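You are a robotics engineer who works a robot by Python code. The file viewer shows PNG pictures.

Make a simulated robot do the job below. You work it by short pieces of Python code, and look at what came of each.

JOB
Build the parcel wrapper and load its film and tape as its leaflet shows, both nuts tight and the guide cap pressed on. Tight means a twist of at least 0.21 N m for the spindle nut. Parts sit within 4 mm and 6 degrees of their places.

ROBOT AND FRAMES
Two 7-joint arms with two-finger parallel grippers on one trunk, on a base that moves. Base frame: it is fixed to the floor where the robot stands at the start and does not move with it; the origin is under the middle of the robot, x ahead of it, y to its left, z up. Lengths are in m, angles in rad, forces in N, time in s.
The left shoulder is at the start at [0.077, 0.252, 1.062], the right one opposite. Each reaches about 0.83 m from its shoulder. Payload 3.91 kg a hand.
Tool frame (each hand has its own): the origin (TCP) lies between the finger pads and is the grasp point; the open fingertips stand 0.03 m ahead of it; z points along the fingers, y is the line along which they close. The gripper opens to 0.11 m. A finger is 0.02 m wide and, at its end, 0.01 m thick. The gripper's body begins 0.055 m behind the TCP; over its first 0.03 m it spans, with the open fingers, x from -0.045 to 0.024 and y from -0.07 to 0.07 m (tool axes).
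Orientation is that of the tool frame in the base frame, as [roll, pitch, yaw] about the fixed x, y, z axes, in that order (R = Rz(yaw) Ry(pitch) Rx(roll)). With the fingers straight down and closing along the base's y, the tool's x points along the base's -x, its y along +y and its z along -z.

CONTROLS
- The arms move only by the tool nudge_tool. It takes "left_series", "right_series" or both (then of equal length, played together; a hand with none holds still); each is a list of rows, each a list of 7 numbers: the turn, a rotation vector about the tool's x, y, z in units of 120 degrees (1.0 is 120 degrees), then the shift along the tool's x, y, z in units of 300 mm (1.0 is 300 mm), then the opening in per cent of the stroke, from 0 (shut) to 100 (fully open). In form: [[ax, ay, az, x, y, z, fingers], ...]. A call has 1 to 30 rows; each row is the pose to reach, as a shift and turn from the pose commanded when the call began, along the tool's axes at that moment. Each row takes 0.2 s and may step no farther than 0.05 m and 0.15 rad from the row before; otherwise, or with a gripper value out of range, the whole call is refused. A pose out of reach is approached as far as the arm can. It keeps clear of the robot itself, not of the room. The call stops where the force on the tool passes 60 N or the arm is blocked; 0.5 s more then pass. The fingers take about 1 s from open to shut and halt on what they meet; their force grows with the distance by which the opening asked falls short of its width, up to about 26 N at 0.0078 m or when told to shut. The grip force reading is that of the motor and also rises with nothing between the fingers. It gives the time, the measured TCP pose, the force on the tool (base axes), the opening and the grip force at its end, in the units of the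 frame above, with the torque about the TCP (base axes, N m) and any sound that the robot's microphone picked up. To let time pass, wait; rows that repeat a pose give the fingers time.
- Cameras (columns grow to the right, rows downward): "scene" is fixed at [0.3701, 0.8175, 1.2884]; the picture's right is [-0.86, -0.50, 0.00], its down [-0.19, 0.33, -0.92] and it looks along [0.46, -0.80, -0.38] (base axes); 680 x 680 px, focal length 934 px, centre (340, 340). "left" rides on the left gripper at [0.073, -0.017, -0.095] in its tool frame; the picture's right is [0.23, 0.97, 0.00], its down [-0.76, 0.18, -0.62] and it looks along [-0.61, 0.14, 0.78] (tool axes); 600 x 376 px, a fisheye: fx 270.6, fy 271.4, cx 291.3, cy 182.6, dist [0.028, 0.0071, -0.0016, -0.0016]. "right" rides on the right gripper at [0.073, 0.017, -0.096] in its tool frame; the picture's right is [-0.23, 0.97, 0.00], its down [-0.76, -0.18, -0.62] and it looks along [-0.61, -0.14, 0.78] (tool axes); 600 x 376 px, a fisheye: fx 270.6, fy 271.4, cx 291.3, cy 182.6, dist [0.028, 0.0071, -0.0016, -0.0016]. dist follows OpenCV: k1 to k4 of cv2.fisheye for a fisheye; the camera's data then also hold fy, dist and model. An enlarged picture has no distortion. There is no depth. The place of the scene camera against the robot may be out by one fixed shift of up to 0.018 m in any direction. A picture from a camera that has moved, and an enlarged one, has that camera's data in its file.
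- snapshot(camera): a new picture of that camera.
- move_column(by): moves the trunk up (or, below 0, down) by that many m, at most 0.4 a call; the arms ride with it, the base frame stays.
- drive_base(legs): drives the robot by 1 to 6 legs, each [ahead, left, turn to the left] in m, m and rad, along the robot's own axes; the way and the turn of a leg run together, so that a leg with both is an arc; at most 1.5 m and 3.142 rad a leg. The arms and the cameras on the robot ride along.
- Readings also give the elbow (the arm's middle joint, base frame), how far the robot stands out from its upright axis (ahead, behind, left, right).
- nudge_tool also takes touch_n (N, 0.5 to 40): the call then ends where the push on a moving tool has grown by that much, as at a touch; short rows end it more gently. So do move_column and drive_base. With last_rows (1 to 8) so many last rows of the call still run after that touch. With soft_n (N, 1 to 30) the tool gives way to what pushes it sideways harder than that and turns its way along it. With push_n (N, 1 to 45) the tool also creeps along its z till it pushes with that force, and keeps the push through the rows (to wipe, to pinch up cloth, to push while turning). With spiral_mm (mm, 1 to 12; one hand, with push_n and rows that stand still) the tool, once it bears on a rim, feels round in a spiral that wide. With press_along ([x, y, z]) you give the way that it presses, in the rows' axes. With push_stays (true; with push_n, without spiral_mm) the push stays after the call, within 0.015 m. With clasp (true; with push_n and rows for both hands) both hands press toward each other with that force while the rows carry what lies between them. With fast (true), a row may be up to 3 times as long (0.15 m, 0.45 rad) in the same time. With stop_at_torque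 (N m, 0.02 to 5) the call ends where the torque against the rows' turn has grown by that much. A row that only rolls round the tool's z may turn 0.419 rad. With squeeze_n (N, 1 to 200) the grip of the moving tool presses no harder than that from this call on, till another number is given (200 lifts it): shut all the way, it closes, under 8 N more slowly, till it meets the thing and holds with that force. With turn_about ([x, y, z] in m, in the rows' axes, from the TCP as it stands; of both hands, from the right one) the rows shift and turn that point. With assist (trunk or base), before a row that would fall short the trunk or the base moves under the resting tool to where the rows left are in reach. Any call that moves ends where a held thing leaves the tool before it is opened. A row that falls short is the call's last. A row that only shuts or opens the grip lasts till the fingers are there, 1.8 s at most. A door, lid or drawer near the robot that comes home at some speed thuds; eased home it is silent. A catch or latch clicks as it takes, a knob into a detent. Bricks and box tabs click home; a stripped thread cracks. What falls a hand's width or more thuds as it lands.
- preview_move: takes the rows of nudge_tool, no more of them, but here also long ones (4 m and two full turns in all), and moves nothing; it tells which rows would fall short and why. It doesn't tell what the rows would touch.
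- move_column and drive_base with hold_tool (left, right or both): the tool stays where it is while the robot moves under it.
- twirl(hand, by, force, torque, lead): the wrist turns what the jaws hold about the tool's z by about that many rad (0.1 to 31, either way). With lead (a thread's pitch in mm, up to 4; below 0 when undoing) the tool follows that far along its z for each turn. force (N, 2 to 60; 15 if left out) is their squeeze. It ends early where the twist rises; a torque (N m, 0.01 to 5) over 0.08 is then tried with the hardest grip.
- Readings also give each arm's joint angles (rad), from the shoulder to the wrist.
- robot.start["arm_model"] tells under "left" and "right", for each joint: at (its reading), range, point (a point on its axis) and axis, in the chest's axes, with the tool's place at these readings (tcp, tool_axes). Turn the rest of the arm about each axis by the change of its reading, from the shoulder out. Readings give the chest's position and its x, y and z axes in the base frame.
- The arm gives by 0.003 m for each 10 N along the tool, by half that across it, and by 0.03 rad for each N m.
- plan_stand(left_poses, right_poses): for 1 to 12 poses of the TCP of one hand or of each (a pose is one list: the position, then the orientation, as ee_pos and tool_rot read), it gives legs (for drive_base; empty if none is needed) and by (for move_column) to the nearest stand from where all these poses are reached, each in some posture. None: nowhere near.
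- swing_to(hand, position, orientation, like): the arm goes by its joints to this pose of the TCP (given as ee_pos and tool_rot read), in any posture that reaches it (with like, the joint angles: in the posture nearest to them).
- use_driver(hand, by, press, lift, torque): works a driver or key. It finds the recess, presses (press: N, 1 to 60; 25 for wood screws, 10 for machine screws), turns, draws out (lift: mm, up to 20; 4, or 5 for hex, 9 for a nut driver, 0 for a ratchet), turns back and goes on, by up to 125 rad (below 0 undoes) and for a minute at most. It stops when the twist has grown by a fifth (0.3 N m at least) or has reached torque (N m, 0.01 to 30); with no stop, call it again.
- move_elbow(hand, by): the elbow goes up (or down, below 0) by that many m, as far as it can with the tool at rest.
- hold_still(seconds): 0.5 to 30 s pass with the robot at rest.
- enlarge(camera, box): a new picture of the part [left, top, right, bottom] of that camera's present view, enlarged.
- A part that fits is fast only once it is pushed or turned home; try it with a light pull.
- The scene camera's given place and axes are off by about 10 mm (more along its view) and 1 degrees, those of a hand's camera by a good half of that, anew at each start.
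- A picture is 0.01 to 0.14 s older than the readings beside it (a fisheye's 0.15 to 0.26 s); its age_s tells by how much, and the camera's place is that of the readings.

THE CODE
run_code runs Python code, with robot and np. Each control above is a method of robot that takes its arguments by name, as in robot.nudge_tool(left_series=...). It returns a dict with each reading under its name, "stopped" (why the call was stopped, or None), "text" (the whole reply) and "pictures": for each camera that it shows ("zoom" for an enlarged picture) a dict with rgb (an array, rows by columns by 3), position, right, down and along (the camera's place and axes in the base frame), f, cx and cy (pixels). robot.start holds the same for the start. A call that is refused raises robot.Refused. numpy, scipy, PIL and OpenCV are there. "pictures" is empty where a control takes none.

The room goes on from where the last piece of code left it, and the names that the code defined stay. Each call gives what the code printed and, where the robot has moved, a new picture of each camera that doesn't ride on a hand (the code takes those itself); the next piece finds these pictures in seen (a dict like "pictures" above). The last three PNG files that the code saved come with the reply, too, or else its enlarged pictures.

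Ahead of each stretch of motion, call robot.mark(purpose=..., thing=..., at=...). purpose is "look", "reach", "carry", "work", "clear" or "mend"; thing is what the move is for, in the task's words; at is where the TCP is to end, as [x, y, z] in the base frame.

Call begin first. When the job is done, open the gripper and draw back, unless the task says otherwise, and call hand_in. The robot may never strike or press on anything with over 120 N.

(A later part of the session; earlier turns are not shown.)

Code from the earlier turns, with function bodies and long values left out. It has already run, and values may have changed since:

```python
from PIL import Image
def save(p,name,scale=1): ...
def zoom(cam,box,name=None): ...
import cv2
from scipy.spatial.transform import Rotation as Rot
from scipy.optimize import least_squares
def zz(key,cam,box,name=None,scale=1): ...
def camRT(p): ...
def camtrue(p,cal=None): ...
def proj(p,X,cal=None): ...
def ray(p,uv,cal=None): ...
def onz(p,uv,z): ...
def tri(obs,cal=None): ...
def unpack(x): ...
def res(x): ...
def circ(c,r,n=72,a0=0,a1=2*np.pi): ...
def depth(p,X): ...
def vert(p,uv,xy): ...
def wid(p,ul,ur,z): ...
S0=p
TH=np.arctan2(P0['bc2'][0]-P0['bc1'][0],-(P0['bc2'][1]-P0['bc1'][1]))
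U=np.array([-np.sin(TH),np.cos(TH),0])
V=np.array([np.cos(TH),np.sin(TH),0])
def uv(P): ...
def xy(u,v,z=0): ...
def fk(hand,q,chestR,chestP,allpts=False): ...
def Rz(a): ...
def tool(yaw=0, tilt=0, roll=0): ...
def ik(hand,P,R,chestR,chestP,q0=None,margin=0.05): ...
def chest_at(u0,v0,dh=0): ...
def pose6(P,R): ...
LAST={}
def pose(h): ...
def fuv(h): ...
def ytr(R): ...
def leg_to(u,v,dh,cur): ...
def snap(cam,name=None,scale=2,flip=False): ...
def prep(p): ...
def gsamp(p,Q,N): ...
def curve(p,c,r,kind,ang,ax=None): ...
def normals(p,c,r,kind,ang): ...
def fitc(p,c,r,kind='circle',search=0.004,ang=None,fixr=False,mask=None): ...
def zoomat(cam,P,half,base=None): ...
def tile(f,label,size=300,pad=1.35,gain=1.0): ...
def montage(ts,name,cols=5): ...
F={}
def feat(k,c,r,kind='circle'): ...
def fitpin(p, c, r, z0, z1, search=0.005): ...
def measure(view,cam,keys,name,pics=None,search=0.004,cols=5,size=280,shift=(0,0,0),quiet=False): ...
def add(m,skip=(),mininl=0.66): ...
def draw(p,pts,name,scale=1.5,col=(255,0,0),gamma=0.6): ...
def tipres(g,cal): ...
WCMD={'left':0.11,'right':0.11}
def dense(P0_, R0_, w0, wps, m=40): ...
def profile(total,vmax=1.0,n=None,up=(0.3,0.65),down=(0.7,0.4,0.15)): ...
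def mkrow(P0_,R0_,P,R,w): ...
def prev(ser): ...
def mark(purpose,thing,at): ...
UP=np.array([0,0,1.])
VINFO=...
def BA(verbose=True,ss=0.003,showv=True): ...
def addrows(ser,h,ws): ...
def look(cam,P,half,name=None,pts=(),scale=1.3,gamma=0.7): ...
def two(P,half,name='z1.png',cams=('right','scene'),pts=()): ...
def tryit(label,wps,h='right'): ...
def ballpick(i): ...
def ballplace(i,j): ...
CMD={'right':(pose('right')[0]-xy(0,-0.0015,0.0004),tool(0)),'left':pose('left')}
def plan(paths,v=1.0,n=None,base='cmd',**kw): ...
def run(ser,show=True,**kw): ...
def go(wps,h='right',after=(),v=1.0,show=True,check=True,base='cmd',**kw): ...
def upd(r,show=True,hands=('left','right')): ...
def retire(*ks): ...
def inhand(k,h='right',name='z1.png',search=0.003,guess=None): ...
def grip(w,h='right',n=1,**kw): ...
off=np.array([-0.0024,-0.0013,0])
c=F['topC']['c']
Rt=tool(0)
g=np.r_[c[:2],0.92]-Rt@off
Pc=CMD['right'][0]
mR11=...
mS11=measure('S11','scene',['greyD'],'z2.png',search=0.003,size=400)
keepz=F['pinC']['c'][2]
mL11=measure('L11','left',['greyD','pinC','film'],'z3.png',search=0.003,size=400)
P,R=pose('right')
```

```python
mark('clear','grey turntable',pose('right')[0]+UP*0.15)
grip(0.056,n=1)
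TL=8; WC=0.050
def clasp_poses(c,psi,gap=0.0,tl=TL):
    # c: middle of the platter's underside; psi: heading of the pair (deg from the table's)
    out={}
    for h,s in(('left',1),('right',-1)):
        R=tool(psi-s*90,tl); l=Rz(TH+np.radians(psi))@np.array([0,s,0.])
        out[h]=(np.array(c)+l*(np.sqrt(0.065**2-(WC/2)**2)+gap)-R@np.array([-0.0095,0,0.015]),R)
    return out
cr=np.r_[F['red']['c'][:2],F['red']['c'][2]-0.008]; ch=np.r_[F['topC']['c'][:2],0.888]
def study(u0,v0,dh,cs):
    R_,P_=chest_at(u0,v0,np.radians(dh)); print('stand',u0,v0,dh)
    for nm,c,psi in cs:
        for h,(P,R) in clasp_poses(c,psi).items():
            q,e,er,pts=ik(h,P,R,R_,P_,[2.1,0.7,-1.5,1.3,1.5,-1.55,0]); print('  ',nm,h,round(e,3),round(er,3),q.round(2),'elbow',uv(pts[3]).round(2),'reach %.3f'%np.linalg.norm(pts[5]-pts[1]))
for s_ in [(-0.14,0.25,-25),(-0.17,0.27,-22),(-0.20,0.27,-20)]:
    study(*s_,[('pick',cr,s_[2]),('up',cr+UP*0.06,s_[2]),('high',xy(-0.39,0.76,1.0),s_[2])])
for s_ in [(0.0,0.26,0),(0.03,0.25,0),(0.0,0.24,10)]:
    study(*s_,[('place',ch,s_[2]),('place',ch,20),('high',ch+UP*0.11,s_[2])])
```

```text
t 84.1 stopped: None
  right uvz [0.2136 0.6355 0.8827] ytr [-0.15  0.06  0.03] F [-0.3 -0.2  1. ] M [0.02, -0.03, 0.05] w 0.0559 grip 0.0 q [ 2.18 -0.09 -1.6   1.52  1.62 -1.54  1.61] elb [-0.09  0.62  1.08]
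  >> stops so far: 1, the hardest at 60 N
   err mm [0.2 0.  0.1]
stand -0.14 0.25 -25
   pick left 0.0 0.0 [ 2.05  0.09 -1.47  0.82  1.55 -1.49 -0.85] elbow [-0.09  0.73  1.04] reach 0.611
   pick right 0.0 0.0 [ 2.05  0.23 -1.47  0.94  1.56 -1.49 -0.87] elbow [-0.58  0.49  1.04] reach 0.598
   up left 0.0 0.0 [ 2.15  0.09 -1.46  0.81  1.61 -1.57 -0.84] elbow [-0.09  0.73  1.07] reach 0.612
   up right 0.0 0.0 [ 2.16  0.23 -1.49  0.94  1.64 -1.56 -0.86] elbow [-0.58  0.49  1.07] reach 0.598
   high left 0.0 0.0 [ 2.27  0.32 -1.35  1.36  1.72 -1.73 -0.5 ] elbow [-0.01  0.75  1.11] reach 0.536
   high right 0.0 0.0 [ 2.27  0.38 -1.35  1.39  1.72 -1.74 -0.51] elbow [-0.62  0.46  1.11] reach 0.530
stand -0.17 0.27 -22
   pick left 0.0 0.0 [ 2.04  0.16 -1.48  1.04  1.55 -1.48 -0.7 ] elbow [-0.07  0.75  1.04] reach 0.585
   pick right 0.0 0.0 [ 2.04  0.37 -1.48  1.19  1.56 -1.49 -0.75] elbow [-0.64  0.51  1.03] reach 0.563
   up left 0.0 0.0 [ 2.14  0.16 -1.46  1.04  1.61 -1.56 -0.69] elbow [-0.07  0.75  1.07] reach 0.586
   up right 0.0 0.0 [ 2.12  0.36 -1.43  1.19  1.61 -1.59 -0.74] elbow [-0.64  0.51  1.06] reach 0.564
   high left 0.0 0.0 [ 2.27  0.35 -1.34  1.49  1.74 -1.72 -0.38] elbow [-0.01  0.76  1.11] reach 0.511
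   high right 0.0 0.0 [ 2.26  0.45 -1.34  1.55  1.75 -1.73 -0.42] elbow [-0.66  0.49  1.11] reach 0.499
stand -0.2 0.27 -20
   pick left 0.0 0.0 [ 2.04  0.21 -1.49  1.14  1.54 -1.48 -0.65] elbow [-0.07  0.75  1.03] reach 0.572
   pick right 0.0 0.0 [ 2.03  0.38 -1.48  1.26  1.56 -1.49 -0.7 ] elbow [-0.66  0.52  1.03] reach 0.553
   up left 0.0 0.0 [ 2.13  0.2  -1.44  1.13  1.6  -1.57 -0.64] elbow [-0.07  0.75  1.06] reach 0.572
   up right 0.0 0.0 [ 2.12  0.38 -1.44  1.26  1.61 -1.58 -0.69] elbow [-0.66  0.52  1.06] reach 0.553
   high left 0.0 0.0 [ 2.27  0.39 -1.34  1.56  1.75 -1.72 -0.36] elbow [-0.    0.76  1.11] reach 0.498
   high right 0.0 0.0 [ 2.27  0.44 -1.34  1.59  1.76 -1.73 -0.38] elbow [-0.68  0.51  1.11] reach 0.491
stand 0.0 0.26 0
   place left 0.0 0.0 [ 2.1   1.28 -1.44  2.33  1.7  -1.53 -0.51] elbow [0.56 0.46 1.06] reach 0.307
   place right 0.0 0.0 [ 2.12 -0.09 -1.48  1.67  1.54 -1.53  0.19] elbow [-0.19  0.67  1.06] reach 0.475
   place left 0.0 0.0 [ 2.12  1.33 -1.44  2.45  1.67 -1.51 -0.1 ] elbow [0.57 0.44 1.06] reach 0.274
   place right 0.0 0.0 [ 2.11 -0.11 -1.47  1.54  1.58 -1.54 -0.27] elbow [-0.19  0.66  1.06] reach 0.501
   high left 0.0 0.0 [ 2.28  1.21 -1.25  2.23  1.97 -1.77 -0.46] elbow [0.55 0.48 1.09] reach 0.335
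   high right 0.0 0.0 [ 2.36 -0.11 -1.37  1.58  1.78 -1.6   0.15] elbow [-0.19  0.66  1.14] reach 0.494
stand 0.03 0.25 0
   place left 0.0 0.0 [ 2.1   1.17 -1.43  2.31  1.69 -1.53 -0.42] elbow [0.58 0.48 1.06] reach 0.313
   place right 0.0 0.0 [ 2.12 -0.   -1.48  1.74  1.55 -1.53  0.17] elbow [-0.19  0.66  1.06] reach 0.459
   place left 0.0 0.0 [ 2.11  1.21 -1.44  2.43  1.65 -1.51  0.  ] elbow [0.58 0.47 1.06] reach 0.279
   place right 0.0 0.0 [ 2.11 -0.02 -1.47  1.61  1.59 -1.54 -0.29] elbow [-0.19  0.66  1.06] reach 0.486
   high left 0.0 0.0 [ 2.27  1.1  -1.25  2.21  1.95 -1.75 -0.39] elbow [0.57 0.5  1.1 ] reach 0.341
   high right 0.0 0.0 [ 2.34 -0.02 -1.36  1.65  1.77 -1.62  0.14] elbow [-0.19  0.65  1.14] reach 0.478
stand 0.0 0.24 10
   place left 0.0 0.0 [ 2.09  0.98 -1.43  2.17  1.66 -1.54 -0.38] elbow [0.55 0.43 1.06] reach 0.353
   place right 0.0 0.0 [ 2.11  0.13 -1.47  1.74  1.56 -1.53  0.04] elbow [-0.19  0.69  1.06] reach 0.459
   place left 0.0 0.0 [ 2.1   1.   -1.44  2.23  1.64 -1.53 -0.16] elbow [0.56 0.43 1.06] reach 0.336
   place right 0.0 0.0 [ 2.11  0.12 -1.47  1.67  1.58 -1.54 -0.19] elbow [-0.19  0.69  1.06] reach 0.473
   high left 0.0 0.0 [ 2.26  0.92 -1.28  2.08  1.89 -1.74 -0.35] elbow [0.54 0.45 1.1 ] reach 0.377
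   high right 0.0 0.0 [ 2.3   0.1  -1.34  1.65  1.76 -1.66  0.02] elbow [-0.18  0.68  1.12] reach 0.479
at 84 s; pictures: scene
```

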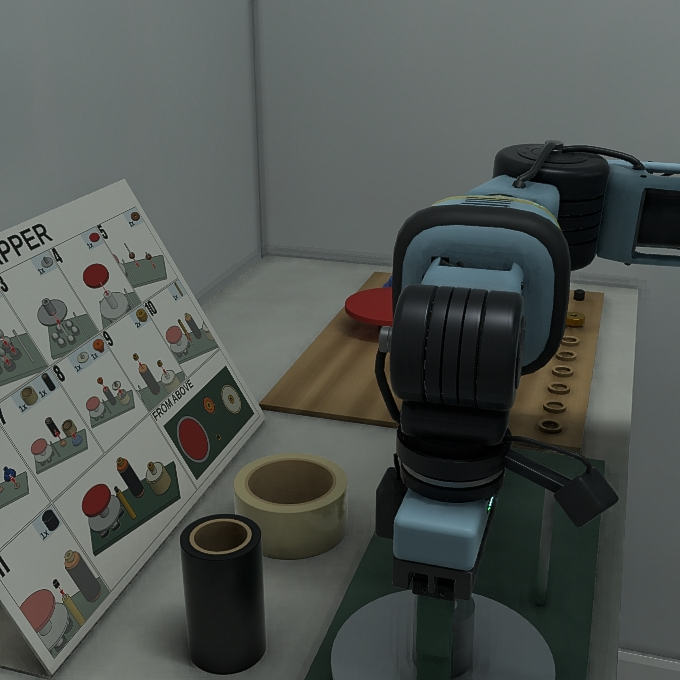

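```python
from scipy.spatial import cKDTree
def boxpts(lo,hi,d=0.004):
    ax=[np.linspace(a,b,max(2,int(np.ceil((b-a)/d))+1)) for a,b in zip(lo,hi)]; G=np.stack(np.meshgrid(*ax,indexing='ij'),-1)
    m=np.ones(G.shape[:3],bool); m[1:-1,1:-1,1:-1]=False; return G[m]
_hc={}
def handpts(h,w):
    key=(h,round(w,3))
    if key in _hc: return _hc[key]
    s=1 if h=='right' else -1; D={}
    f=np.r_[boxpts([-.0100,w/2,.008],[.0100,w/2+.0105,.030],.003),boxpts([-.0105,w/2,-.052],[.0105,w/2+.016,.008]),boxpts([-.012,w/2,-.06],[.012,w/2+.02,-.05])]
    D['finger']=np.r_[f,f*[1,-1,1]]
    D['body']=np.r_[boxpts([-.024,-.07,-.097],[.024,.07,-.055]),boxpts([-.049,-.03,-.10],[-.02,.03,-.055])]
    a=np.linspace(0,6.28,40); D['flange']=np.array([[.038*np.cos(t),.038*np.sin(t),z] for t in a for z in np.arange(-.15,-.096,.006)])
    r_=np.random.RandomState(0).randn(900,3); D['wrist']=r_/np.linalg.norm(r_,axis=1)[:,None]*0.058+[0,0,-.19]
    Rc=np.array([[-.23*s,.97,0],[-.76,-.18*s,-.62],[-.61,-.14*s,.78]]).T
    c0=np.array([0.082,0.015,-0.094]) if h=='right' else np.array([0.068,-0.014,-0.10])
    D['cam']=np.r_[boxpts([-.016,-.016,-.028],[.016,.016,.006])@Rc.T+c0,boxpts([.03,-.008+.005*s,-.132],[.07,.008+.015*s,-.105])]
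    _hc[key]=D; return D
ZB=0.806; ZP=0.812; ZT=0.800
def cyl(k,r,z0,z1): return (F[k]['c'][:2].copy(),r,z0,z1)
OBST={'pinT':cyl('topT',.004,ZP,.9025),'pinF':cyl('topF',.004,ZP,.9447),'pinG':cyl('pinG',.004,ZP,.925),'greyD':cyl('topC',.075,ZP,.843),'greyH':cyl('topC',.02,ZP,.888),
 'red':cyl('red',.065,.8356,.8436),'redped':cyl('red',.02,ZB,.8356),'blueD':cyl('blueH',.045,ZB,.828),'blueH':cyl('blueH',.014,ZB,.858),'whiteD':cyl('whiteH',.045,ZB,.811),'whiteH':cyl('whiteH',.014,ZB,.824),
 'coneU':cyl('coneU',.026,ZB,.840),'coneL':cyl('coneL',.026,ZB,.840),'w1':cyl('w1',.022,ZB,.825),'w2':cyl('w2',.022,ZB,.825),'yel':cyl('yel',.011,ZB,.906),'nutA':cyl('nutA',.015,ZB,.821),'nutB':cyl('nutB',.015,ZB,.821),
 'cap':(xy(-0.636,0.600)[:2],.008,ZB,.82),'film':cyl('film',.029,ZT,.90),'tape':(xy(0.038,0.810)[:2],.05,ZT,.849)}
print('wall',[uv(onz(S0,q,ZT)).round(3) for q in[(262,258),(638,290),(450,272)]],'leaflet foot',uv(onz(S0,(265,424),ZT)),uv(onz(S0,(52,675),ZT)))
t,d=ray(S0,(125,179)); u_=uv(onz(S0,(265,424),ZT))[0]; print('leaflet top',uv(t+d*(u_-t@U)/(d@U)))
WALL=-0.722
def clear(X,skip=()):
    out={}
    for k,(c,r,z0,z1) in OBST.items():
        if k in skip: continue
        dr=np.hypot(X[:,0]-c[0],X[:,1]-c[1])-r; dz=np.maximum(z0-X[:,2],X[:,2]-z1)
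        out[k]=np.where((dr>0)&(dz>0),np.hypot(dr,dz),np.maximum(dr,dz)).min()
    u=X@U; v=X@V
    out['wall']=(u-WALL).min()
    out['floor']=np.where(v>0.515,X[:,2]-np.where(u>-0.15,ZP,ZB),1).min()
    m=(u>-0.16)&(u<0.28)&(X[:,2]<1.09)
    out['leaflet']=((0.90-v[m])*0.87+(X[m,2]-ZT)*0.49).min() if m.any() else 1
    return out
def rowposes(ser,h,base='cmd',sub=3):
    P,R=CMD[h] if base=='cmd' else pose(h); rows=np.array([[0]*6+[WCMD[h]/0.0011]]+ser[h+'_series'])
    T=np.linspace(0,len(rows)-1,(len(rows)-1)*sub+1); rr=np.array([np.interp(T,range(len(rows)),rows[:,i]) for i in range(7)]).T
    return [(P+R@r[3:6]*0.3,R@Rot.from_rotvec(r[:3]*np.radians(120)).as_matrix(),r[6]*0.0011) for r in rr]
def posecheck(h,poses,skip=(),held=None,thr=0.02,minw=0):
    best={}
    for i,(P,R,w) in enumerate(poses):
        D=dict(handpts(h,max(w,minw)))
        if held is not None: D['held']=held
        for part,X in D.items():
            for k,d in clear(X@R.T+P,skip).items():
                if d<best.get((k,part),(9,))[0]: best[k,part]=(d,i)
    print(h,'near:',[(k,p,round(d*1000),'%d/%d'%(i,len(poses)-1)) for (k,p),(d,i) in sorted(best.items(),key=lambda a:a[1][0]) if d<thr])
    return best
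def check(ser,base='cmd',**kw):
    ps={k[:-7]:rowposes(ser,k[:-7],base) for k in ser}
    for h in ps: posecheck(h,ps[h],**kw)
    if len(ps)==2:
        dm=[]
        for a,b in zip(ps['left'],ps['right']):
            A=np.concatenate(list(handpts('left',a[2]).values()))@a[1].T+a[0]; B=np.concatenate(list(handpts('right',b[2]).values()))@b[1].T+b[0]
            dm.append(cKDTree(A[::2]).query(B[::2])[0].min())
        print('hand to hand min %.3f at %d/%d'%(min(dm),np.argmin(dm),len(dm)-1))
cp=clasp_poses(xy(0.10,0.80,0.995),0,gap=0.015); P,R=CMD['right']
ser=plan({'right':[(np.r_[P[:2],0.985],tool(5),WC,0.05),(xy(0.08,0.70,1.01),tool(55,4),WC,0.05),cp['right']+(WC,)],'left':[(xy(0.40,0.66,1.02),tool(-68,20),0.08,0.1),cp['left']+(WC,)]})
check(ser); prev(ser)
for h,(P,R) in clasp_poses(cr,-25,gap=0.004).items(): posecheck(h,[(P,R,WC)],thr=0.04)
for h,(P,R) in clasp_poses(ch,0,gap=0.0).items(): posecheck(h,[(P,R,WC)],thr=0.04)
```

```text
wall [array([-0.711,  1.134,  0.8  ]), array([-0.722,  0.517,  0.8  ]), array([-0.727,  0.811,  0.8  ])] leaflet foot [-0.1448  0.9073  0.8   ] [0.2638 0.9135 0.8   ]
leaflet top [-0.1448  1.0537  1.0657]
right near: [('greyH', 'finger', 6, '5/48'), ('greyD', 'finger', 10, '0/48')]
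left near: []
hand to hand min 0.091 at 48/48
preview: 16 rows; every row is in reach
left near: [('red', 'finger', 3, '0/0'), ('floor', 'finger', 12, '0/0')]
right near: [('red', 'finger', 3, '0/0'), ('floor', 'finger', 12, '0/0'), ('blueD', 'finger', 25, '0/0'), ('whiteD', 'finger', 32, '0/0')]
left near: [('greyD', 'finger', 28, '0/0')]
right near: [('greyD', 'finger', 28, '0/0'), ('pinG', 'finger', 29, '0/0'), ('pinG', 'body', 29, '0/0')]
at 84 s; pictures: scene
```

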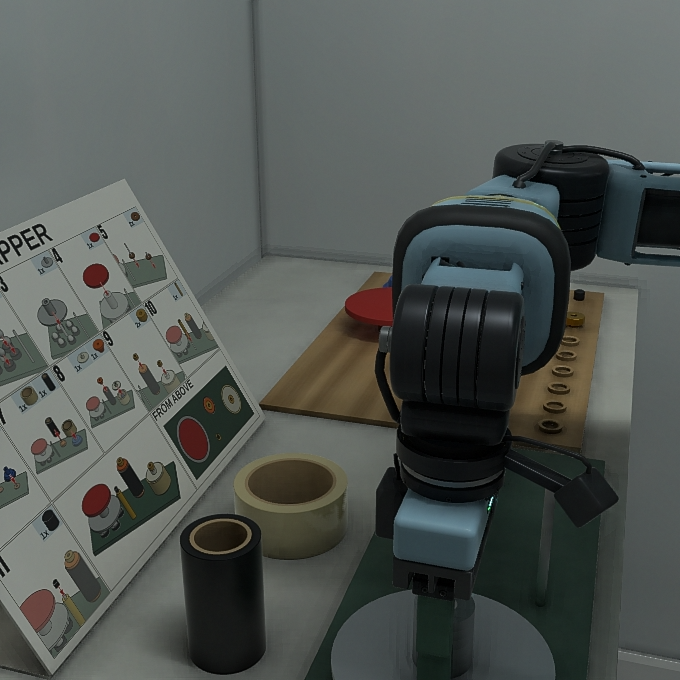

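```python
ser=plan({'right':[(np.r_[P[:2],0.985],tool(3),0.058,0.05),(xy(0.08,0.70,1.01),tool(55,4),WC,0.05),cp['right']+(WC,)],'left':[(xy(0.40,0.66,1.02),tool(-68,20),0.08,0.1),cp['left']+(WC,)]})
ser=addrows(ser,'right',[None,None]); check(ser)
mark('reach','red platter',clasp_poses(cr,-25)['right'][0])
r=run(ser)
L12=snap('left','z1.png'); R12=snap('right','z2.png')
```

```text
right near: [('greyH', 'finger', -7, '5/54'), ('greyD', 'finger', 10, '0/54')]
left near: []
hand to hand min 0.091 at 48/54
t 88.0 stopped: None
  right uvz [0.0126 0.7996 1.0085] ytr [89.86  8.19 -0.09] F [-0.2 -0.7  0.3] M [0.0, -0.03, 0.01] w 0.0502 grip 0.1 q [ 2.24  0.35 -1.32  1.3   1.68 -1.75 -0.58] elb [-0.24  0.61  1.11]
  left uvz [0.188  0.7997 1.0102] ytr [-89.89   8.08  -0.03] F [-0.   0.1 -0.3] M [0.0, 0.01, 0.01] w 0.0496 grip 0.0 q [ 2.27  0.35 -1.38  1.29  1.72 -1.72 -0.6 ] elb [0.44 0.61 1.12]
  >> stops so far: 1, the hardest at 60 N
   err mm [-0.9 -0.4 -0. ]
   err mm [ 1.5 -0.3  1.7]
at 88 s; pictures: scene, z1.png, z2.png
```

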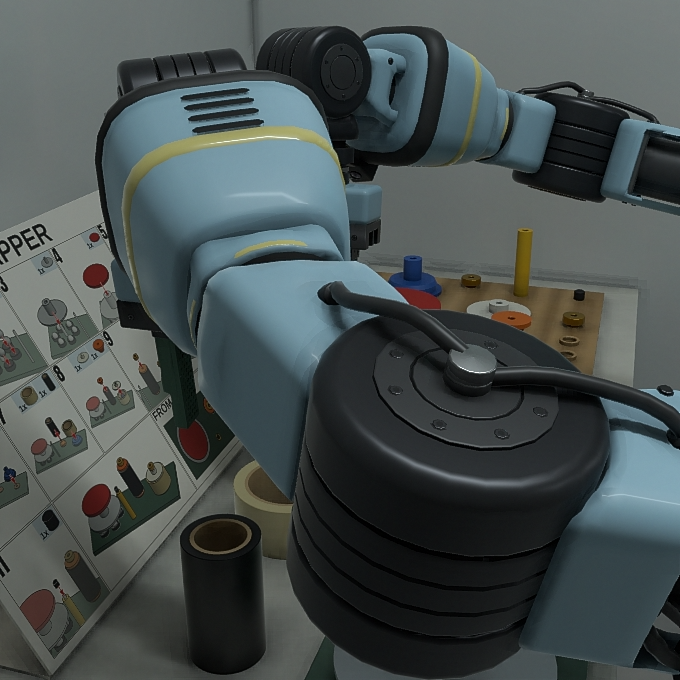

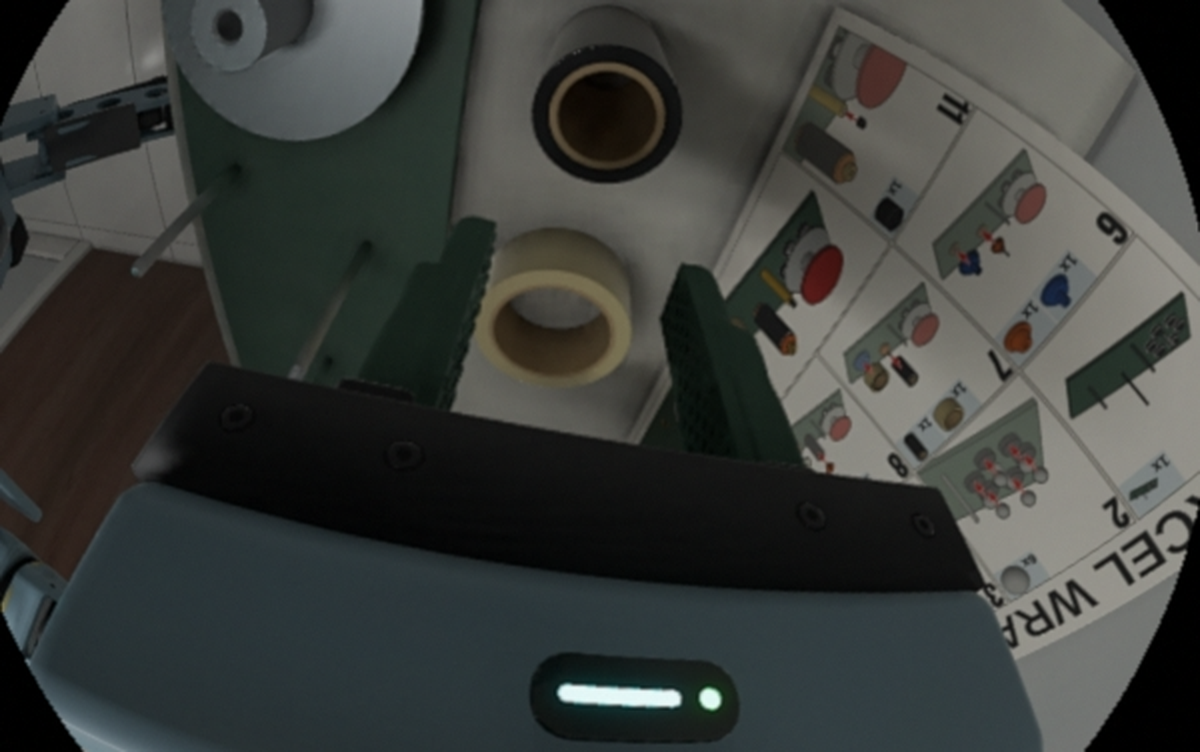

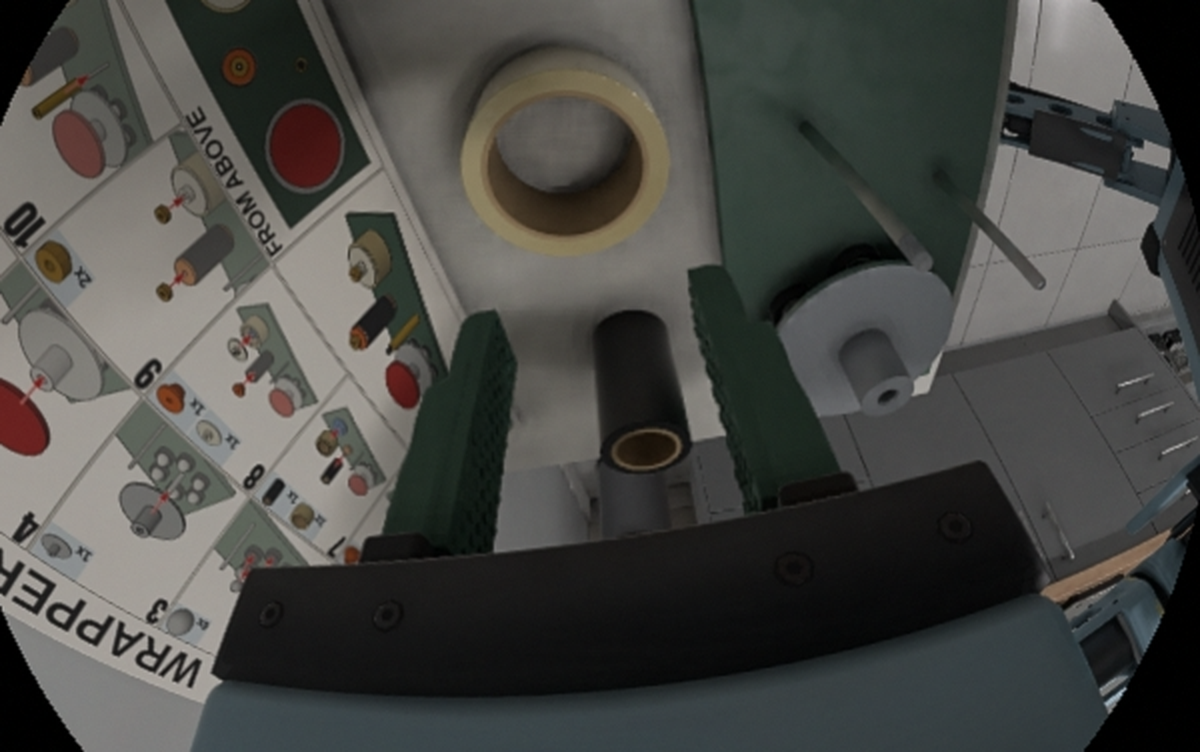

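```python
F['greyH']['c']=np.r_[F['topC']['c'][:2],0.8876]; F['greyD']['c']=np.r_[F['topC']['c'][:2],0.8425]
F['tape']['c']=xy(0.038,0.810,0.8475)
mR12=measure('R12','right',['greyH','greyD','film','tape','pinF','topF','pinG'],'z1.png',search=0.004,cols=7,size=210)
mL12=measure('L12','left',['greyH','greyD','film','tape','pinF','topF','pinG'],'z2.png',search=0.004,cols=7,size=210)
for k in('greyH','greyD','film','tape'):
    if k in mR12 and k in mL12: print(k,uv(tri([(m[k]['p'],m[k]['uv']) for m in(mR12,mL12)])))
p=zz('step6','left',[455,65,575,185]); Image.fromarray((255*(np.asarray(p['rgb'])/255.)**0.7).astype(np.uint8)).rotate(200).resize((1000,1000),Image.LANCZOS).save('z3.png')
```

```text
greyH d(mm) [ 0.  -1.7] r 19.98 inl 0.97 cov 1.00 ppmm 6.0
greyD d(mm) [ 0.3 -1.7] r 75.00 inl 0.61 cov 1.00 ppmm 2.6
film d(mm) [ 1.4 -1.5] r 21.97 inl 1.00 cov 1.00 ppmm 6.8
tape d(mm) [-3.6 -0.1] r 50.64 inl 0.73 cov 1.00 ppmm 4.3
pinF d(mm) [-0.7 -0.9] r 3.95 inl 0.67 cov 1.00 ppmm 3.5
topF d(mm) [-0.4 -1.1] r 2.90 inl 0.85 cov 1.00 ppmm 9.5
pinG d(mm) [-0.7 -0.6] r 3.95 inl 0.68 cov 1.00 ppmm 3.3
greyH d(mm) [-1.9 -1.5] r 20.14 inl 0.99 cov 1.00 ppmm 6.8
greyD d(mm) [-1.6 -1.1] r 75.44 inl 0.89 cov 0.78 ppmm 2.4
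film d(mm) [-0.2 -0.1] r 22.15 inl 1.00 cov 1.00 ppmm 8.4
tape d(mm) [-4.2  1.4] r 50.75 inl 0.68 cov 1.00 ppmm 4.7
pinF d(mm) [-0.3  0.5] r 3.95 inl 0.88 cov 1.00 ppmm 4.0
topF d(mm) [7.8 4.7] r 2.90 inl 0.23 cov 1.00 ppmm 8.0
pinG d(mm) [-1.   0.8] r 3.93 inl 0.73 cov 1.00 ppmm 3.4
greyH [0.2107 0.6366 0.8887]
greyD [0.2109 0.6368 0.8438]
film [0.1988 0.8026 0.8997]
tape [0.0342 0.8106 0.8479]
step6 (600, 600, 3) 543.4 -370.8 496.7
at 88 s; pictures: z1.png, z2.png, z3.png
```

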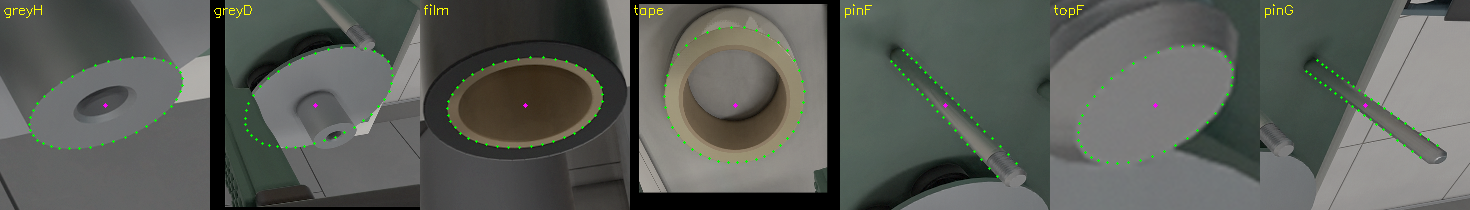

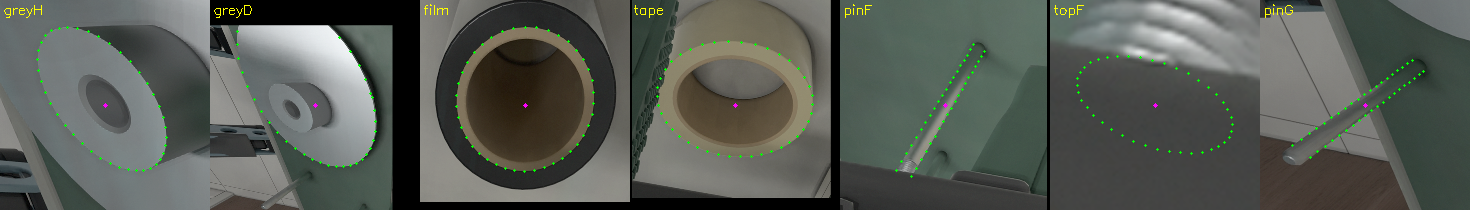

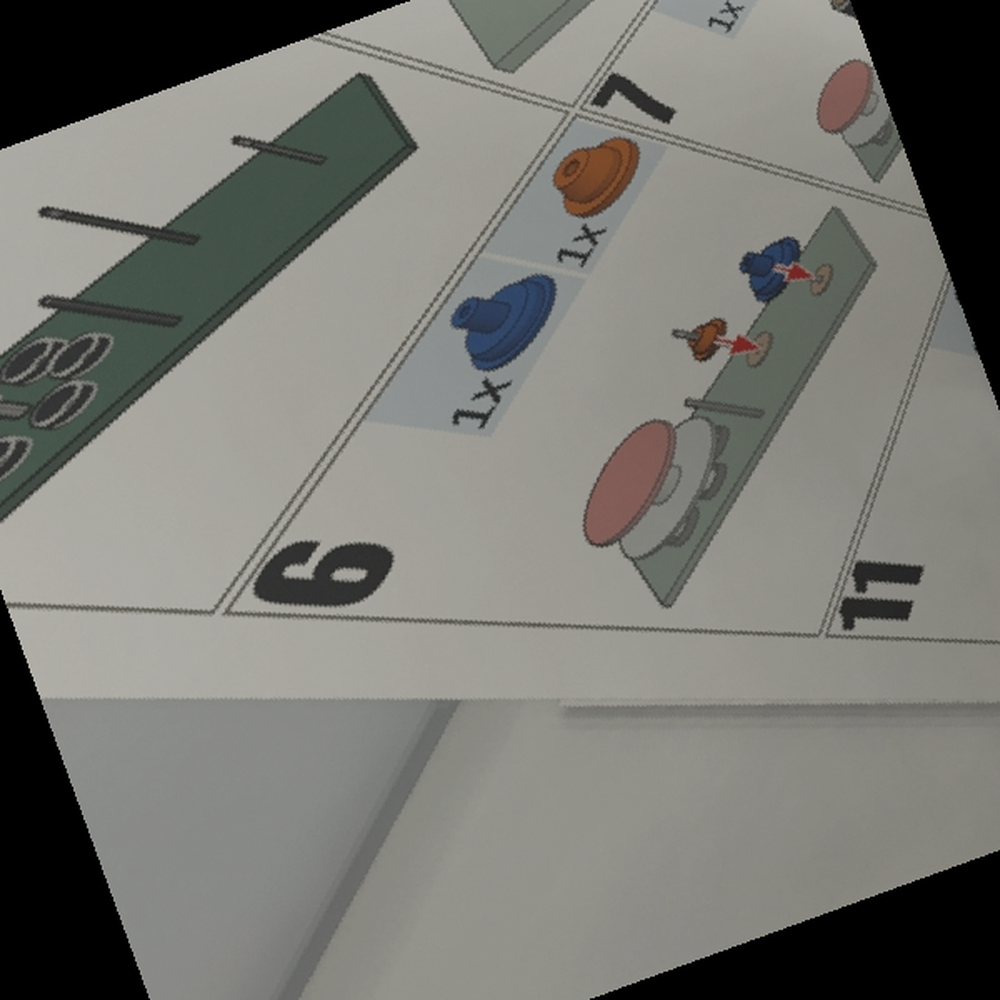

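```python
add(mR12);add(mL12);VINFO['R12']=(1,0.0015,0.001);VINFO['L12']=(1,0.0015,0.001)
F['tape']['c']=xy(0.0345,0.8110,0.8477); OBST['tape']=cyl('tape',.051,ZT,.849)
def basepose():
    A=np.array(LAST['chest axes']); th=np.arctan2(-A[1][0],A[1][1]); c=np.array(LAST['chest position'])
    return np.array([c[0]-0.06*np.cos(th),c[1]-0.06*np.sin(th),th])
def drive(u,v,dh,**kw):
    b0=basepose(); lg=leg_to(u,v,np.radians(dh),b0); print('from',uv(b0[:2]),np.degrees(b0[2]-TH).round(1),'leg',np.round(lg,3))
    rel={h:(pose(h)[1].T@(CMD[h][0]-pose(h)[0]),pose(h)[1].T@CMD[h][1]) for h in CMD}
    r=upd(robot.drive_base(legs=[lg],**kw))
    for h in CMD: P,R=pose(h); CMD[h]=(P+R@rel[h][0],R@rel[h][1])
    b=basepose(); print('at',uv(b[:2]),np.degrees(b[2]-TH).round(1),LAST['stands out']); return r
mark('reach','red platter',clasp_poses(cr,-25)['right'][0])
r=drive(-0.15,0.26,-25)
L13=snap('left','z1.png'); R13=snap('right','z2.png')
```

```text
from [0.0975 0.2113] 0.3 leg [ 0.101 -0.233 -0.441]
t 90.7 stopped: None
  left uvz [-0.3184  0.8307  1.0094] ytr [-115.1     8.02   -0.09] F [-0.2  0.2 -0.8] M [0.0, -0.01, 0.0] w 0.0496 grip 0.0 q [ 2.27  0.35 -1.38  1.29  1.72 -1.72 -0.6 ] elb [-0.01  0.76  1.11]
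  right uvz [-0.4773  0.7562  1.0085] ytr [64.53  8.25 -0.09] F [-0.   0.6 -0.1] M [-0.03, 0.0, 0.0] w 0.0502 grip 0.0 q [ 2.24  0.35 -1.32  1.3   1.68 -1.75 -0.58] elb [-0.62  0.48  1.1 ]
  >> stops so far: 1, the hardest at 60 N
at [-0.1479  0.2598] -25.1 [0.645, 0.311, 0.414, 0.414]
at 91 s; pictures: scene, z1.png, z2.png
```

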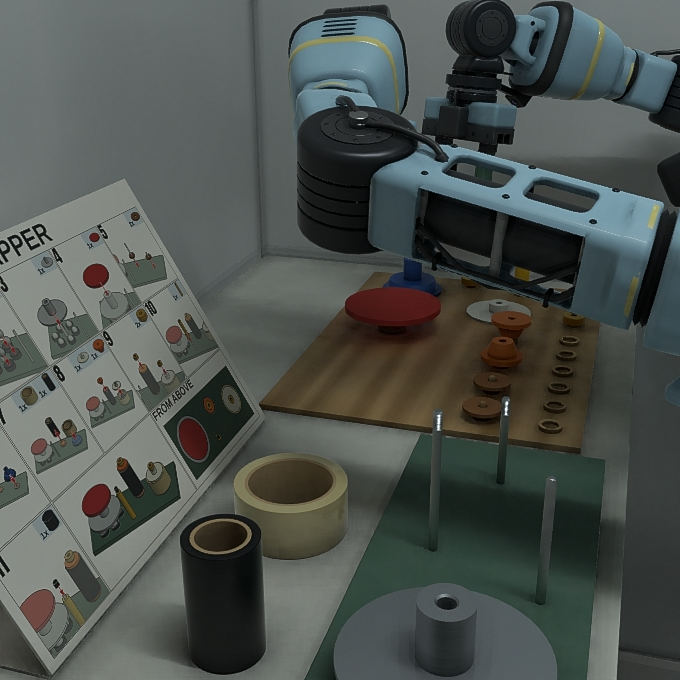

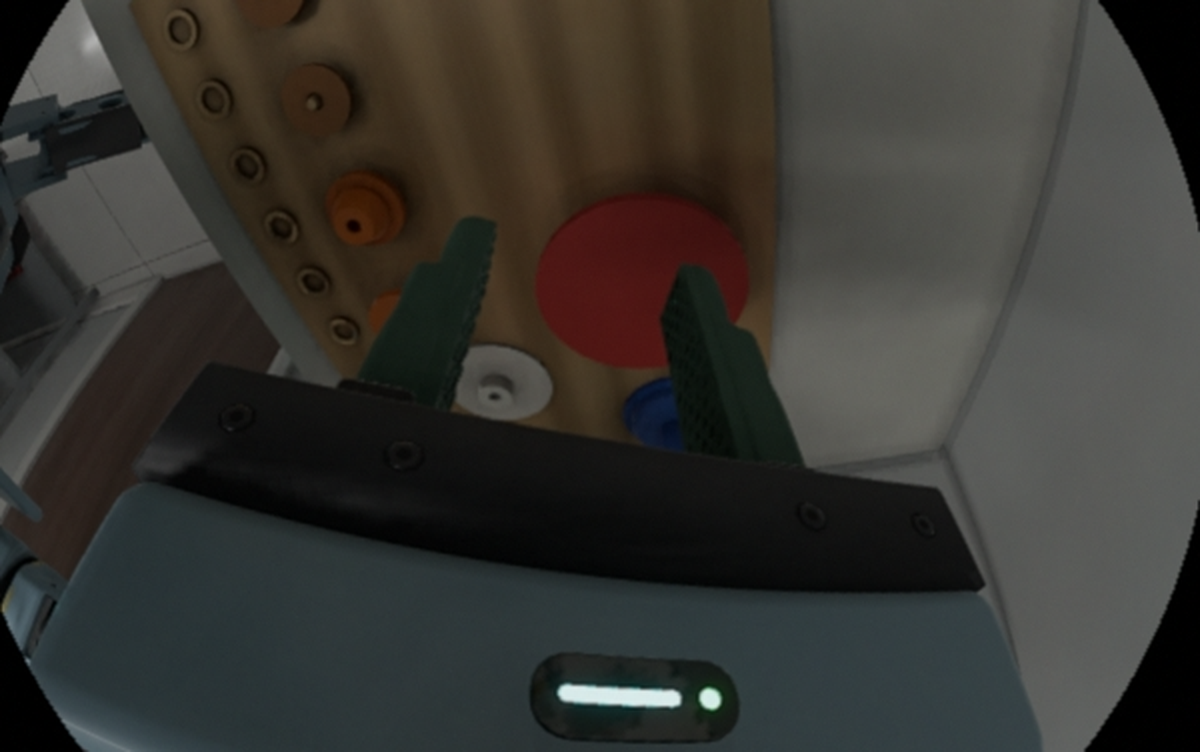

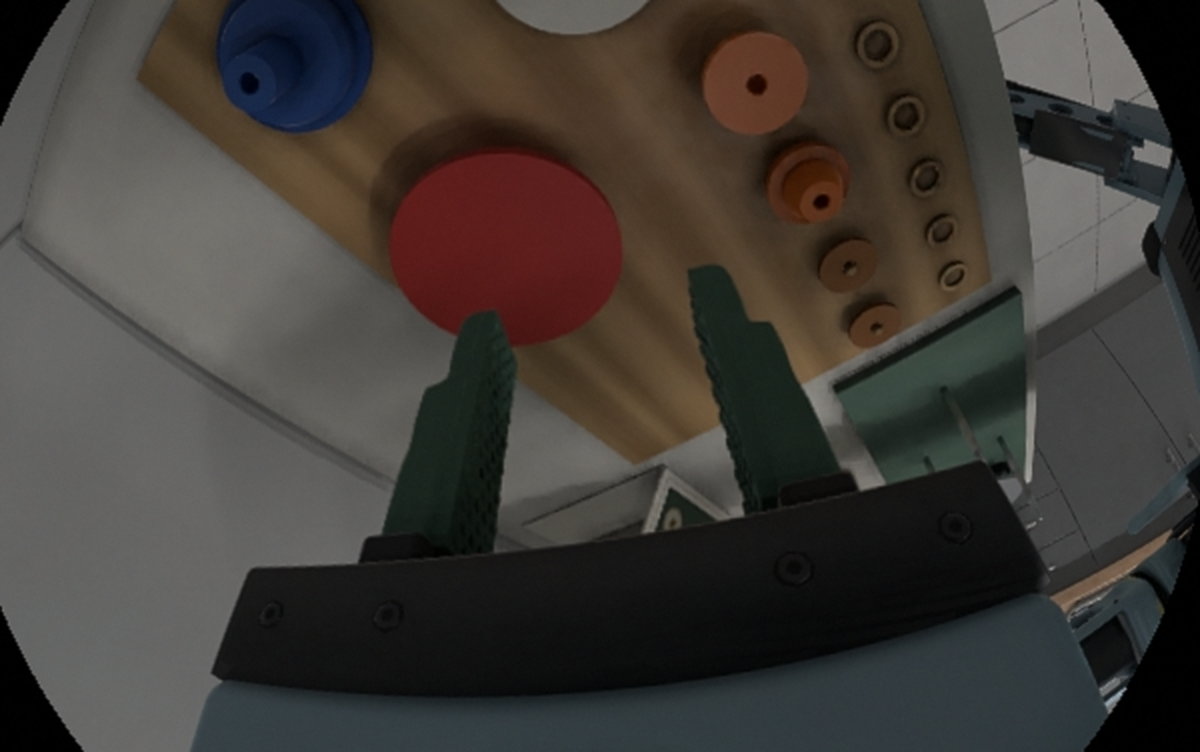

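```python
def safe(ser,base='cmd',minc=0.002,**kw):
    for k in ser:
        h=k[:-7]; best=posecheck(h,rowposes(ser,h,base),**kw)
        d=min(v[0] for v in best.values())
        if d<minc: raise RuntimeError('too near: %.4f'%d)
    r=robot.preview_move(**ser)
    if 'every row is in reach' not in r['text']: raise RuntimeError(r['text'])
    return ser
cp=clasp_poses(cr+UP*0.04,-25,gap=0.010); cq=clasp_poses(cr+UP*0.10,-25,gap=0.012)
ser=addrows(plan({h:[cq[h]+(WC,0.04),cp[h]+(WC,)] for h in cp},v=0.8),'right',[None]*3)
r=run(safe(ser))
mR14=measure('R14','right',['red','coneL','coneU','w2'],'z1.png',search=0.004,cols=7,size=300)
mL14=measure('L14','left',['red','coneL','coneU','w2','whiteD'],'z2.png',search=0.004,cols=7,size=300)
```

```text
left near: [('red', 'finger', 19, '21/30')]
right near: [('red', 'finger', 19, '21/30')]
t 92.8 stopped: None
  left uvz [-0.3691  0.8706  0.8906] ytr [-115.21    8.02   -0.09] F [0.1 0.1 0.1] M [-0.01, -0.02, 0.01] w 0.0496 grip 0.0 q [ 2.11  0.18 -1.47  0.97  1.6  -1.54 -0.78] elb [-0.06  0.75  1.06]
  right uvz [-0.5176  0.8006  0.8894] ytr [64.76  8.25 -0.15] F [ 0.3 -0.1 -0.6] M [-0.02, 0.03, 0.01] w 0.0502 grip 0.1 q [ 2.07  0.3  -1.4   1.06  1.55 -1.58 -0.81] elb [-0.61  0.49  1.05]
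  >> stops so far: 1, the hardest at 60 N
   err mm [ 0.4 -0.8  1.4]
   err mm [-0.4 -1.9  0.2]
red d(mm) [3.5 1.3] r 63.87 inl 0.45 cov 1.00 ppmm 3.4
coneL d(mm) [ 2.4 -0.2] r 13.01 inl 0.93 cov 1.00 ppmm 7.1
coneU d(mm) [ 2.3 -0.2] r 26.01 inl 0.96 cov 1.00 ppmm 4.7
w2 d(mm) [ 2. -0.] r 21.95 inl 0.95 cov 1.00 ppmm 5.7
red d(mm) [-1.2 -1.7] r 67.45 inl 0.39 cov 1.00 ppmm 3.5
coneL d(mm) [-2.9 -6.4] r 13.22 inl 0.92 cov 1.00 ppmm 7.0
coneU d(mm) [4.6 3.5] r 25.04 inl 0.30 cov 1.00 ppmm 6.2
w2 d(mm) [-1.6 -6. ] r 22.40 inl 0.88 cov 1.00 ppmm 2.3
whiteD d(mm) [-3.7 -2.2] r 45.62 inl 0.35 cov 1.00 ppmm 4.6
at 93 s; pictures: scene, z1.png, z2.png
```

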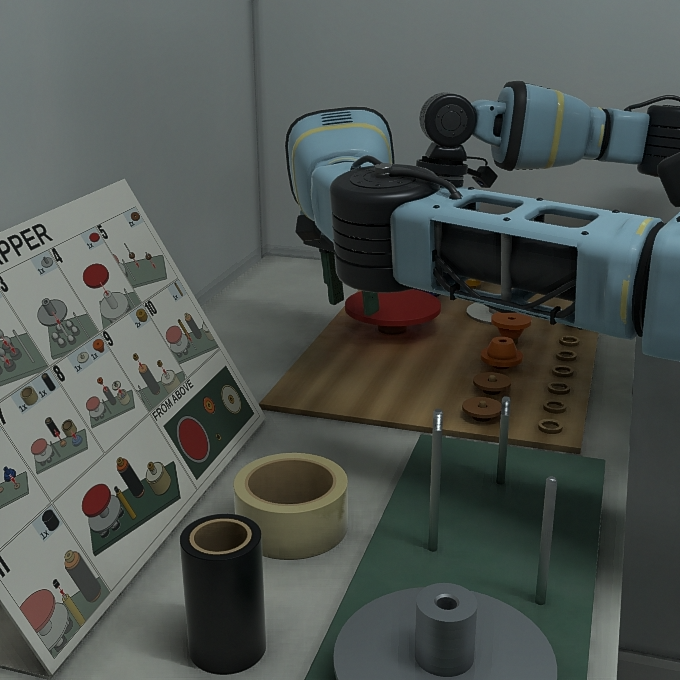

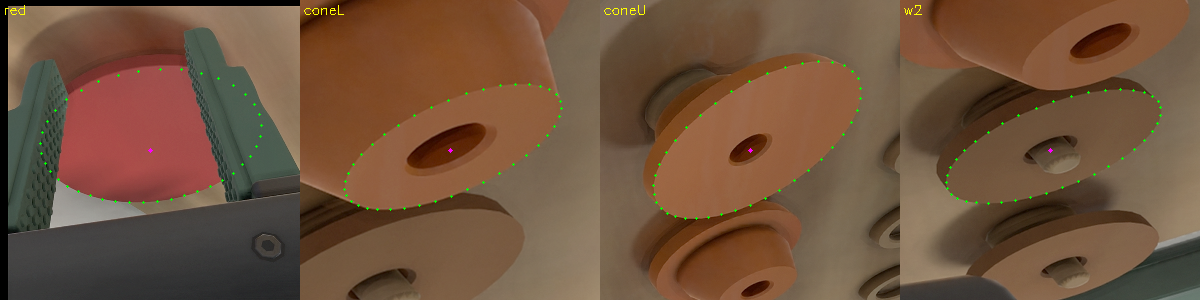

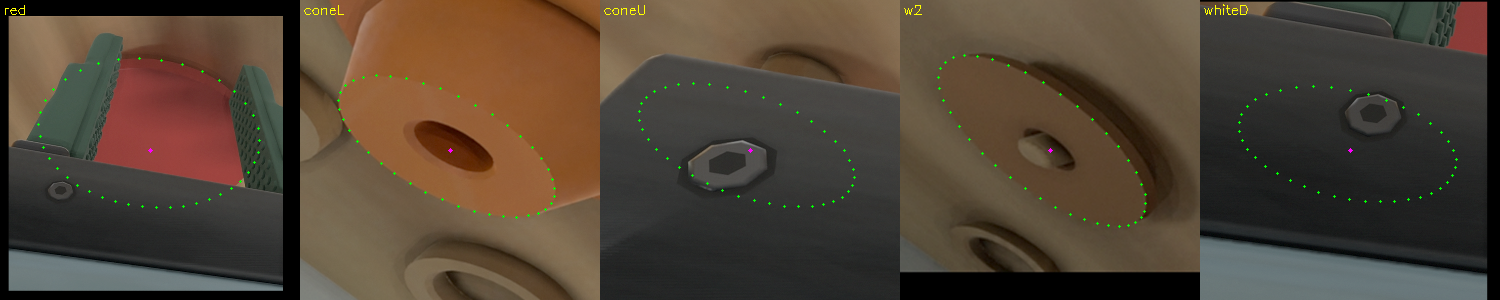

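```python
def handmask(p,h):
    P,R=pose(h); w=LAST[h+'_width']; H,W=p['rgb'].shape[:2]; M=np.zeros((H,W),np.uint8); Rc,t=camtrue(p)
    bs=[([-.012,w/2-.003,.006],[.012,w/2+.013,.032]),([-.013,w/2-.003,-.06],[.013,w/2+.020,.010])]
    bs+=[([lo[0],-hi[1],lo[2]],[hi[0],-lo[1],hi[2]]) for lo,hi in bs]+[([-.05,-.072,-.085],[.025,.072,-.054])]
    for lo,hi in bs:
        X=boxpts(lo,hi,0.01)@R.T+P; X=X[((X-t)@Rc)[:,2]>0.006]
        if len(X)>3: cv2.fillConvexPoly(M,cv2.convexHull(np.clip(proj(p,X),-2e4,2e4).astype(np.int32)),1)
    return M
def mkitem(cam,c,r,arc=None,base=None,pic=None,pad=0.006,kind='circle'):
    p=pic or zoomat(cam,c,r*1.1+pad,base)
    if p is None: return None
    if cam!='scene' and 'mask' not in p: p['mask']=handmask(p,cam)
    ang=np.linspace(-np.pi,np.pi,160,endpoint=False) if arc is None else np.linspace(arc[0],arc[1],int(26*(arc[1]-arc[0])))
    return dict(p=p,c=np.array(c,float),r=r,ang=ang,kind=kind)
def itemedges(it,c,w,ax=None):
    p=it['p']; H,W=p['rgb'].shape[:2]; ang=it['ang']
    Q=proj(p,curve(p,c,it['r'],it['kind'],ang,ax)); T=proj(p,curve(p,c,it['r'],it['kind'],ang+1e-3,ax))-Q; T/=np.linalg.norm(T,axis=1)[:,None]; N=np.c_[T[:,1],-T[:,0]]
    ok=(Q[:,0]>4)&(Q[:,0]<W-4)&(Q[:,1]>4)&(Q[:,1]<H-4)
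    if 'mask' in p: ok[ok]&=p['mask'][Q[ok,1].astype(int),Q[ok,0].astype(int)]==0
    if w is None: return Q[ok],N[ok]
    if ok.sum()<4: return None
    Q=Q[ok];N=N[ok]; tt=np.arange(-w,w+.01,.25)
    G=gsamp(p,Q[:,None]+N[:,None]*tt[None,:,None],np.broadcast_to(N[:,None],(len(Q),len(tt),2))); i=G.argmax(1); gm=G.max(1); good=(i>0)&(i<len(tt)-1)&(gm>0.035)
    if good.sum()<4: return None
    return (Q+N*tt[i][:,None])[good],N[good],ang[ok][good],np.sqrt(np.minimum(gm[good],.25)/.25),ok.sum()
def fitrigid(items,pivot,name=None,d0=(0,0,0),st=0.004,sr=0.003,coarse=(0.004,0.004,0.004),step=0.001,size=330):
    # the items move as one body: returns its shift and turn about pivot
    items=[i for i in items if i]; pivot=np.array(pivot,float); d0=np.array(d0,float)
    def mv(x,c): return pivot+Rot.from_rotvec(x[3:]).apply(c-pivot)+x[:3]
    grid=[np.arange(-a,a+1e-9,step) for a in coarse]; D=np.stack(np.meshgrid(*grid,indexing='ij'),-1).reshape(-1,3)+d0; score=np.zeros(len(D))
    for it in items:
        Q,N=itemedges(it,it['c']+d0,None)
        if len(Q)<5: continue
        p=it['p']; ang=it['ang']; X=curve(p,it['c']+d0,it['r'],it['kind'],ang); Qa=proj(p,X); keep=cKDTree(Q).query(Qa)[0]<1e-6; X=X[keep][::2]; N=N[::2]
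        Qs=proj(p,(X[None]+(D-d0)[:,None]).reshape(-1,3)).reshape(len(D),len(X),2); s=0
        ppm=p['f']/depth(p,it['c']); offs=np.linspace(-1,1,5)*step*ppm*0.4
        G=np.max([gsamp(p,Qs+N[None]*o,np.broadcast_to(N,Qs.shape)) for o in offs],0)
        score+=np.sqrt(np.minimum(G,.4)).sum(1)
    x=np.r_[D[score.argmax()],0,0,0]
    sig=np.r_[np.ones(3)*st,np.ones(3)*sr]
    for wmm in(0.9*step*1000,0.6*step*1000,0.35,0.3):
        ax=Rot.from_rotvec(x[3:]).apply([0,0,1.]); E=[]
        for it in items:
            it['ppm']=it['p']['f']/depth(it['p'],it['c']); E.append(itemedges(it,mv(x,it['c']),max(2.0,wmm*it['ppm']/1000),ax))
        def f(x,parts=False):
            ax=Rot.from_rotvec(x[3:]).apply([0,0,1.]); r=[]
            for it,e in zip(items,E):
                r.append(np.zeros(0) if e is None else e[3]*((proj(it['p'],curve(it['p'],mv(x,it['c']),it['r'],it['kind'],e[2],ax))-e[0])*e[1]).sum(1)/np.hypot(0.5,0.00012*it['ppm']))
            return r if parts else np.concatenate(r+[(x-np.r_[d0,0,0,0])/sig*3])
        s=least_squares(f,x,x_scale=1e-3,loss='soft_l1',f_scale=1.0); x=s.x
    sd=3*np.sqrt(np.diag(np.linalg.pinv(s.jac.T@s.jac))); ax=Rot.from_rotvec(x[3:]).apply([0,0,1.])
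    print('shift uvz mm',(uv(x[:3])*1000).round(2),'turn mrad',(uv(x[3:])*1000).round(1),'sd',(sd*1000).round(1),'inl',[('%d/%d'%((np.abs(r)<1.3).sum(),e[4]) if e else '-') for r,e in zip(f(x,True),E)])
    if name:
        ts=[]
        for it in items:
            c=mv(x,it['c']); Q=proj(it['p'],curve(it['p'],c,it['r'],it['kind'],it['ang'],ax)); ts.append(tile(dict(p=it['p'],Q=Q,uv=(Q.max(0)+Q.min(0))/2),'',size,pad=1.2))
        montage(ts,name,4)
    return x
NEAR=(np.pi-1.3,np.pi+1.3); FAR=(-1.4,1.4)
def reditems(h,c,base):
    a=mkitem(h,c,0.065,base=base); return [a,mkitem(h,c-UP*0.008,0.065,NEAR,pic=a['p'])]
DX={}
for h,ks,nm in(('right',['coneL','coneU','w2'],'z1.png'),('left',['coneL','w2'],'z2.png')):
    base=snap(h); its=reditems(h,F['red']['c'],base)+[mkitem(h,F[k]['c'],F[k]['r']-0.00005,base=base) for k in ks]
    DX[h]=fitrigid(its,F['red']['c'],nm)
```

```text
shift uvz mm [1.98 0.12 0.54] turn mrad [-0.5 -2.3  1. ] sd [0.1 0.2 0.2 0.7 0.7 0.6] inl ['51/62', '17/21', '149/160', '152/160', '154/160']
shift uvz mm [-1.97 -2.64  2.57] turn mrad [-0.2  1.6 -2.8] sd [0.3 0.4 0.6 1.9 2.5 1.8] inl ['7/19', '20/20', '55/62', '148/160']
at 93 s; pictures: z1.png, z2.png
```

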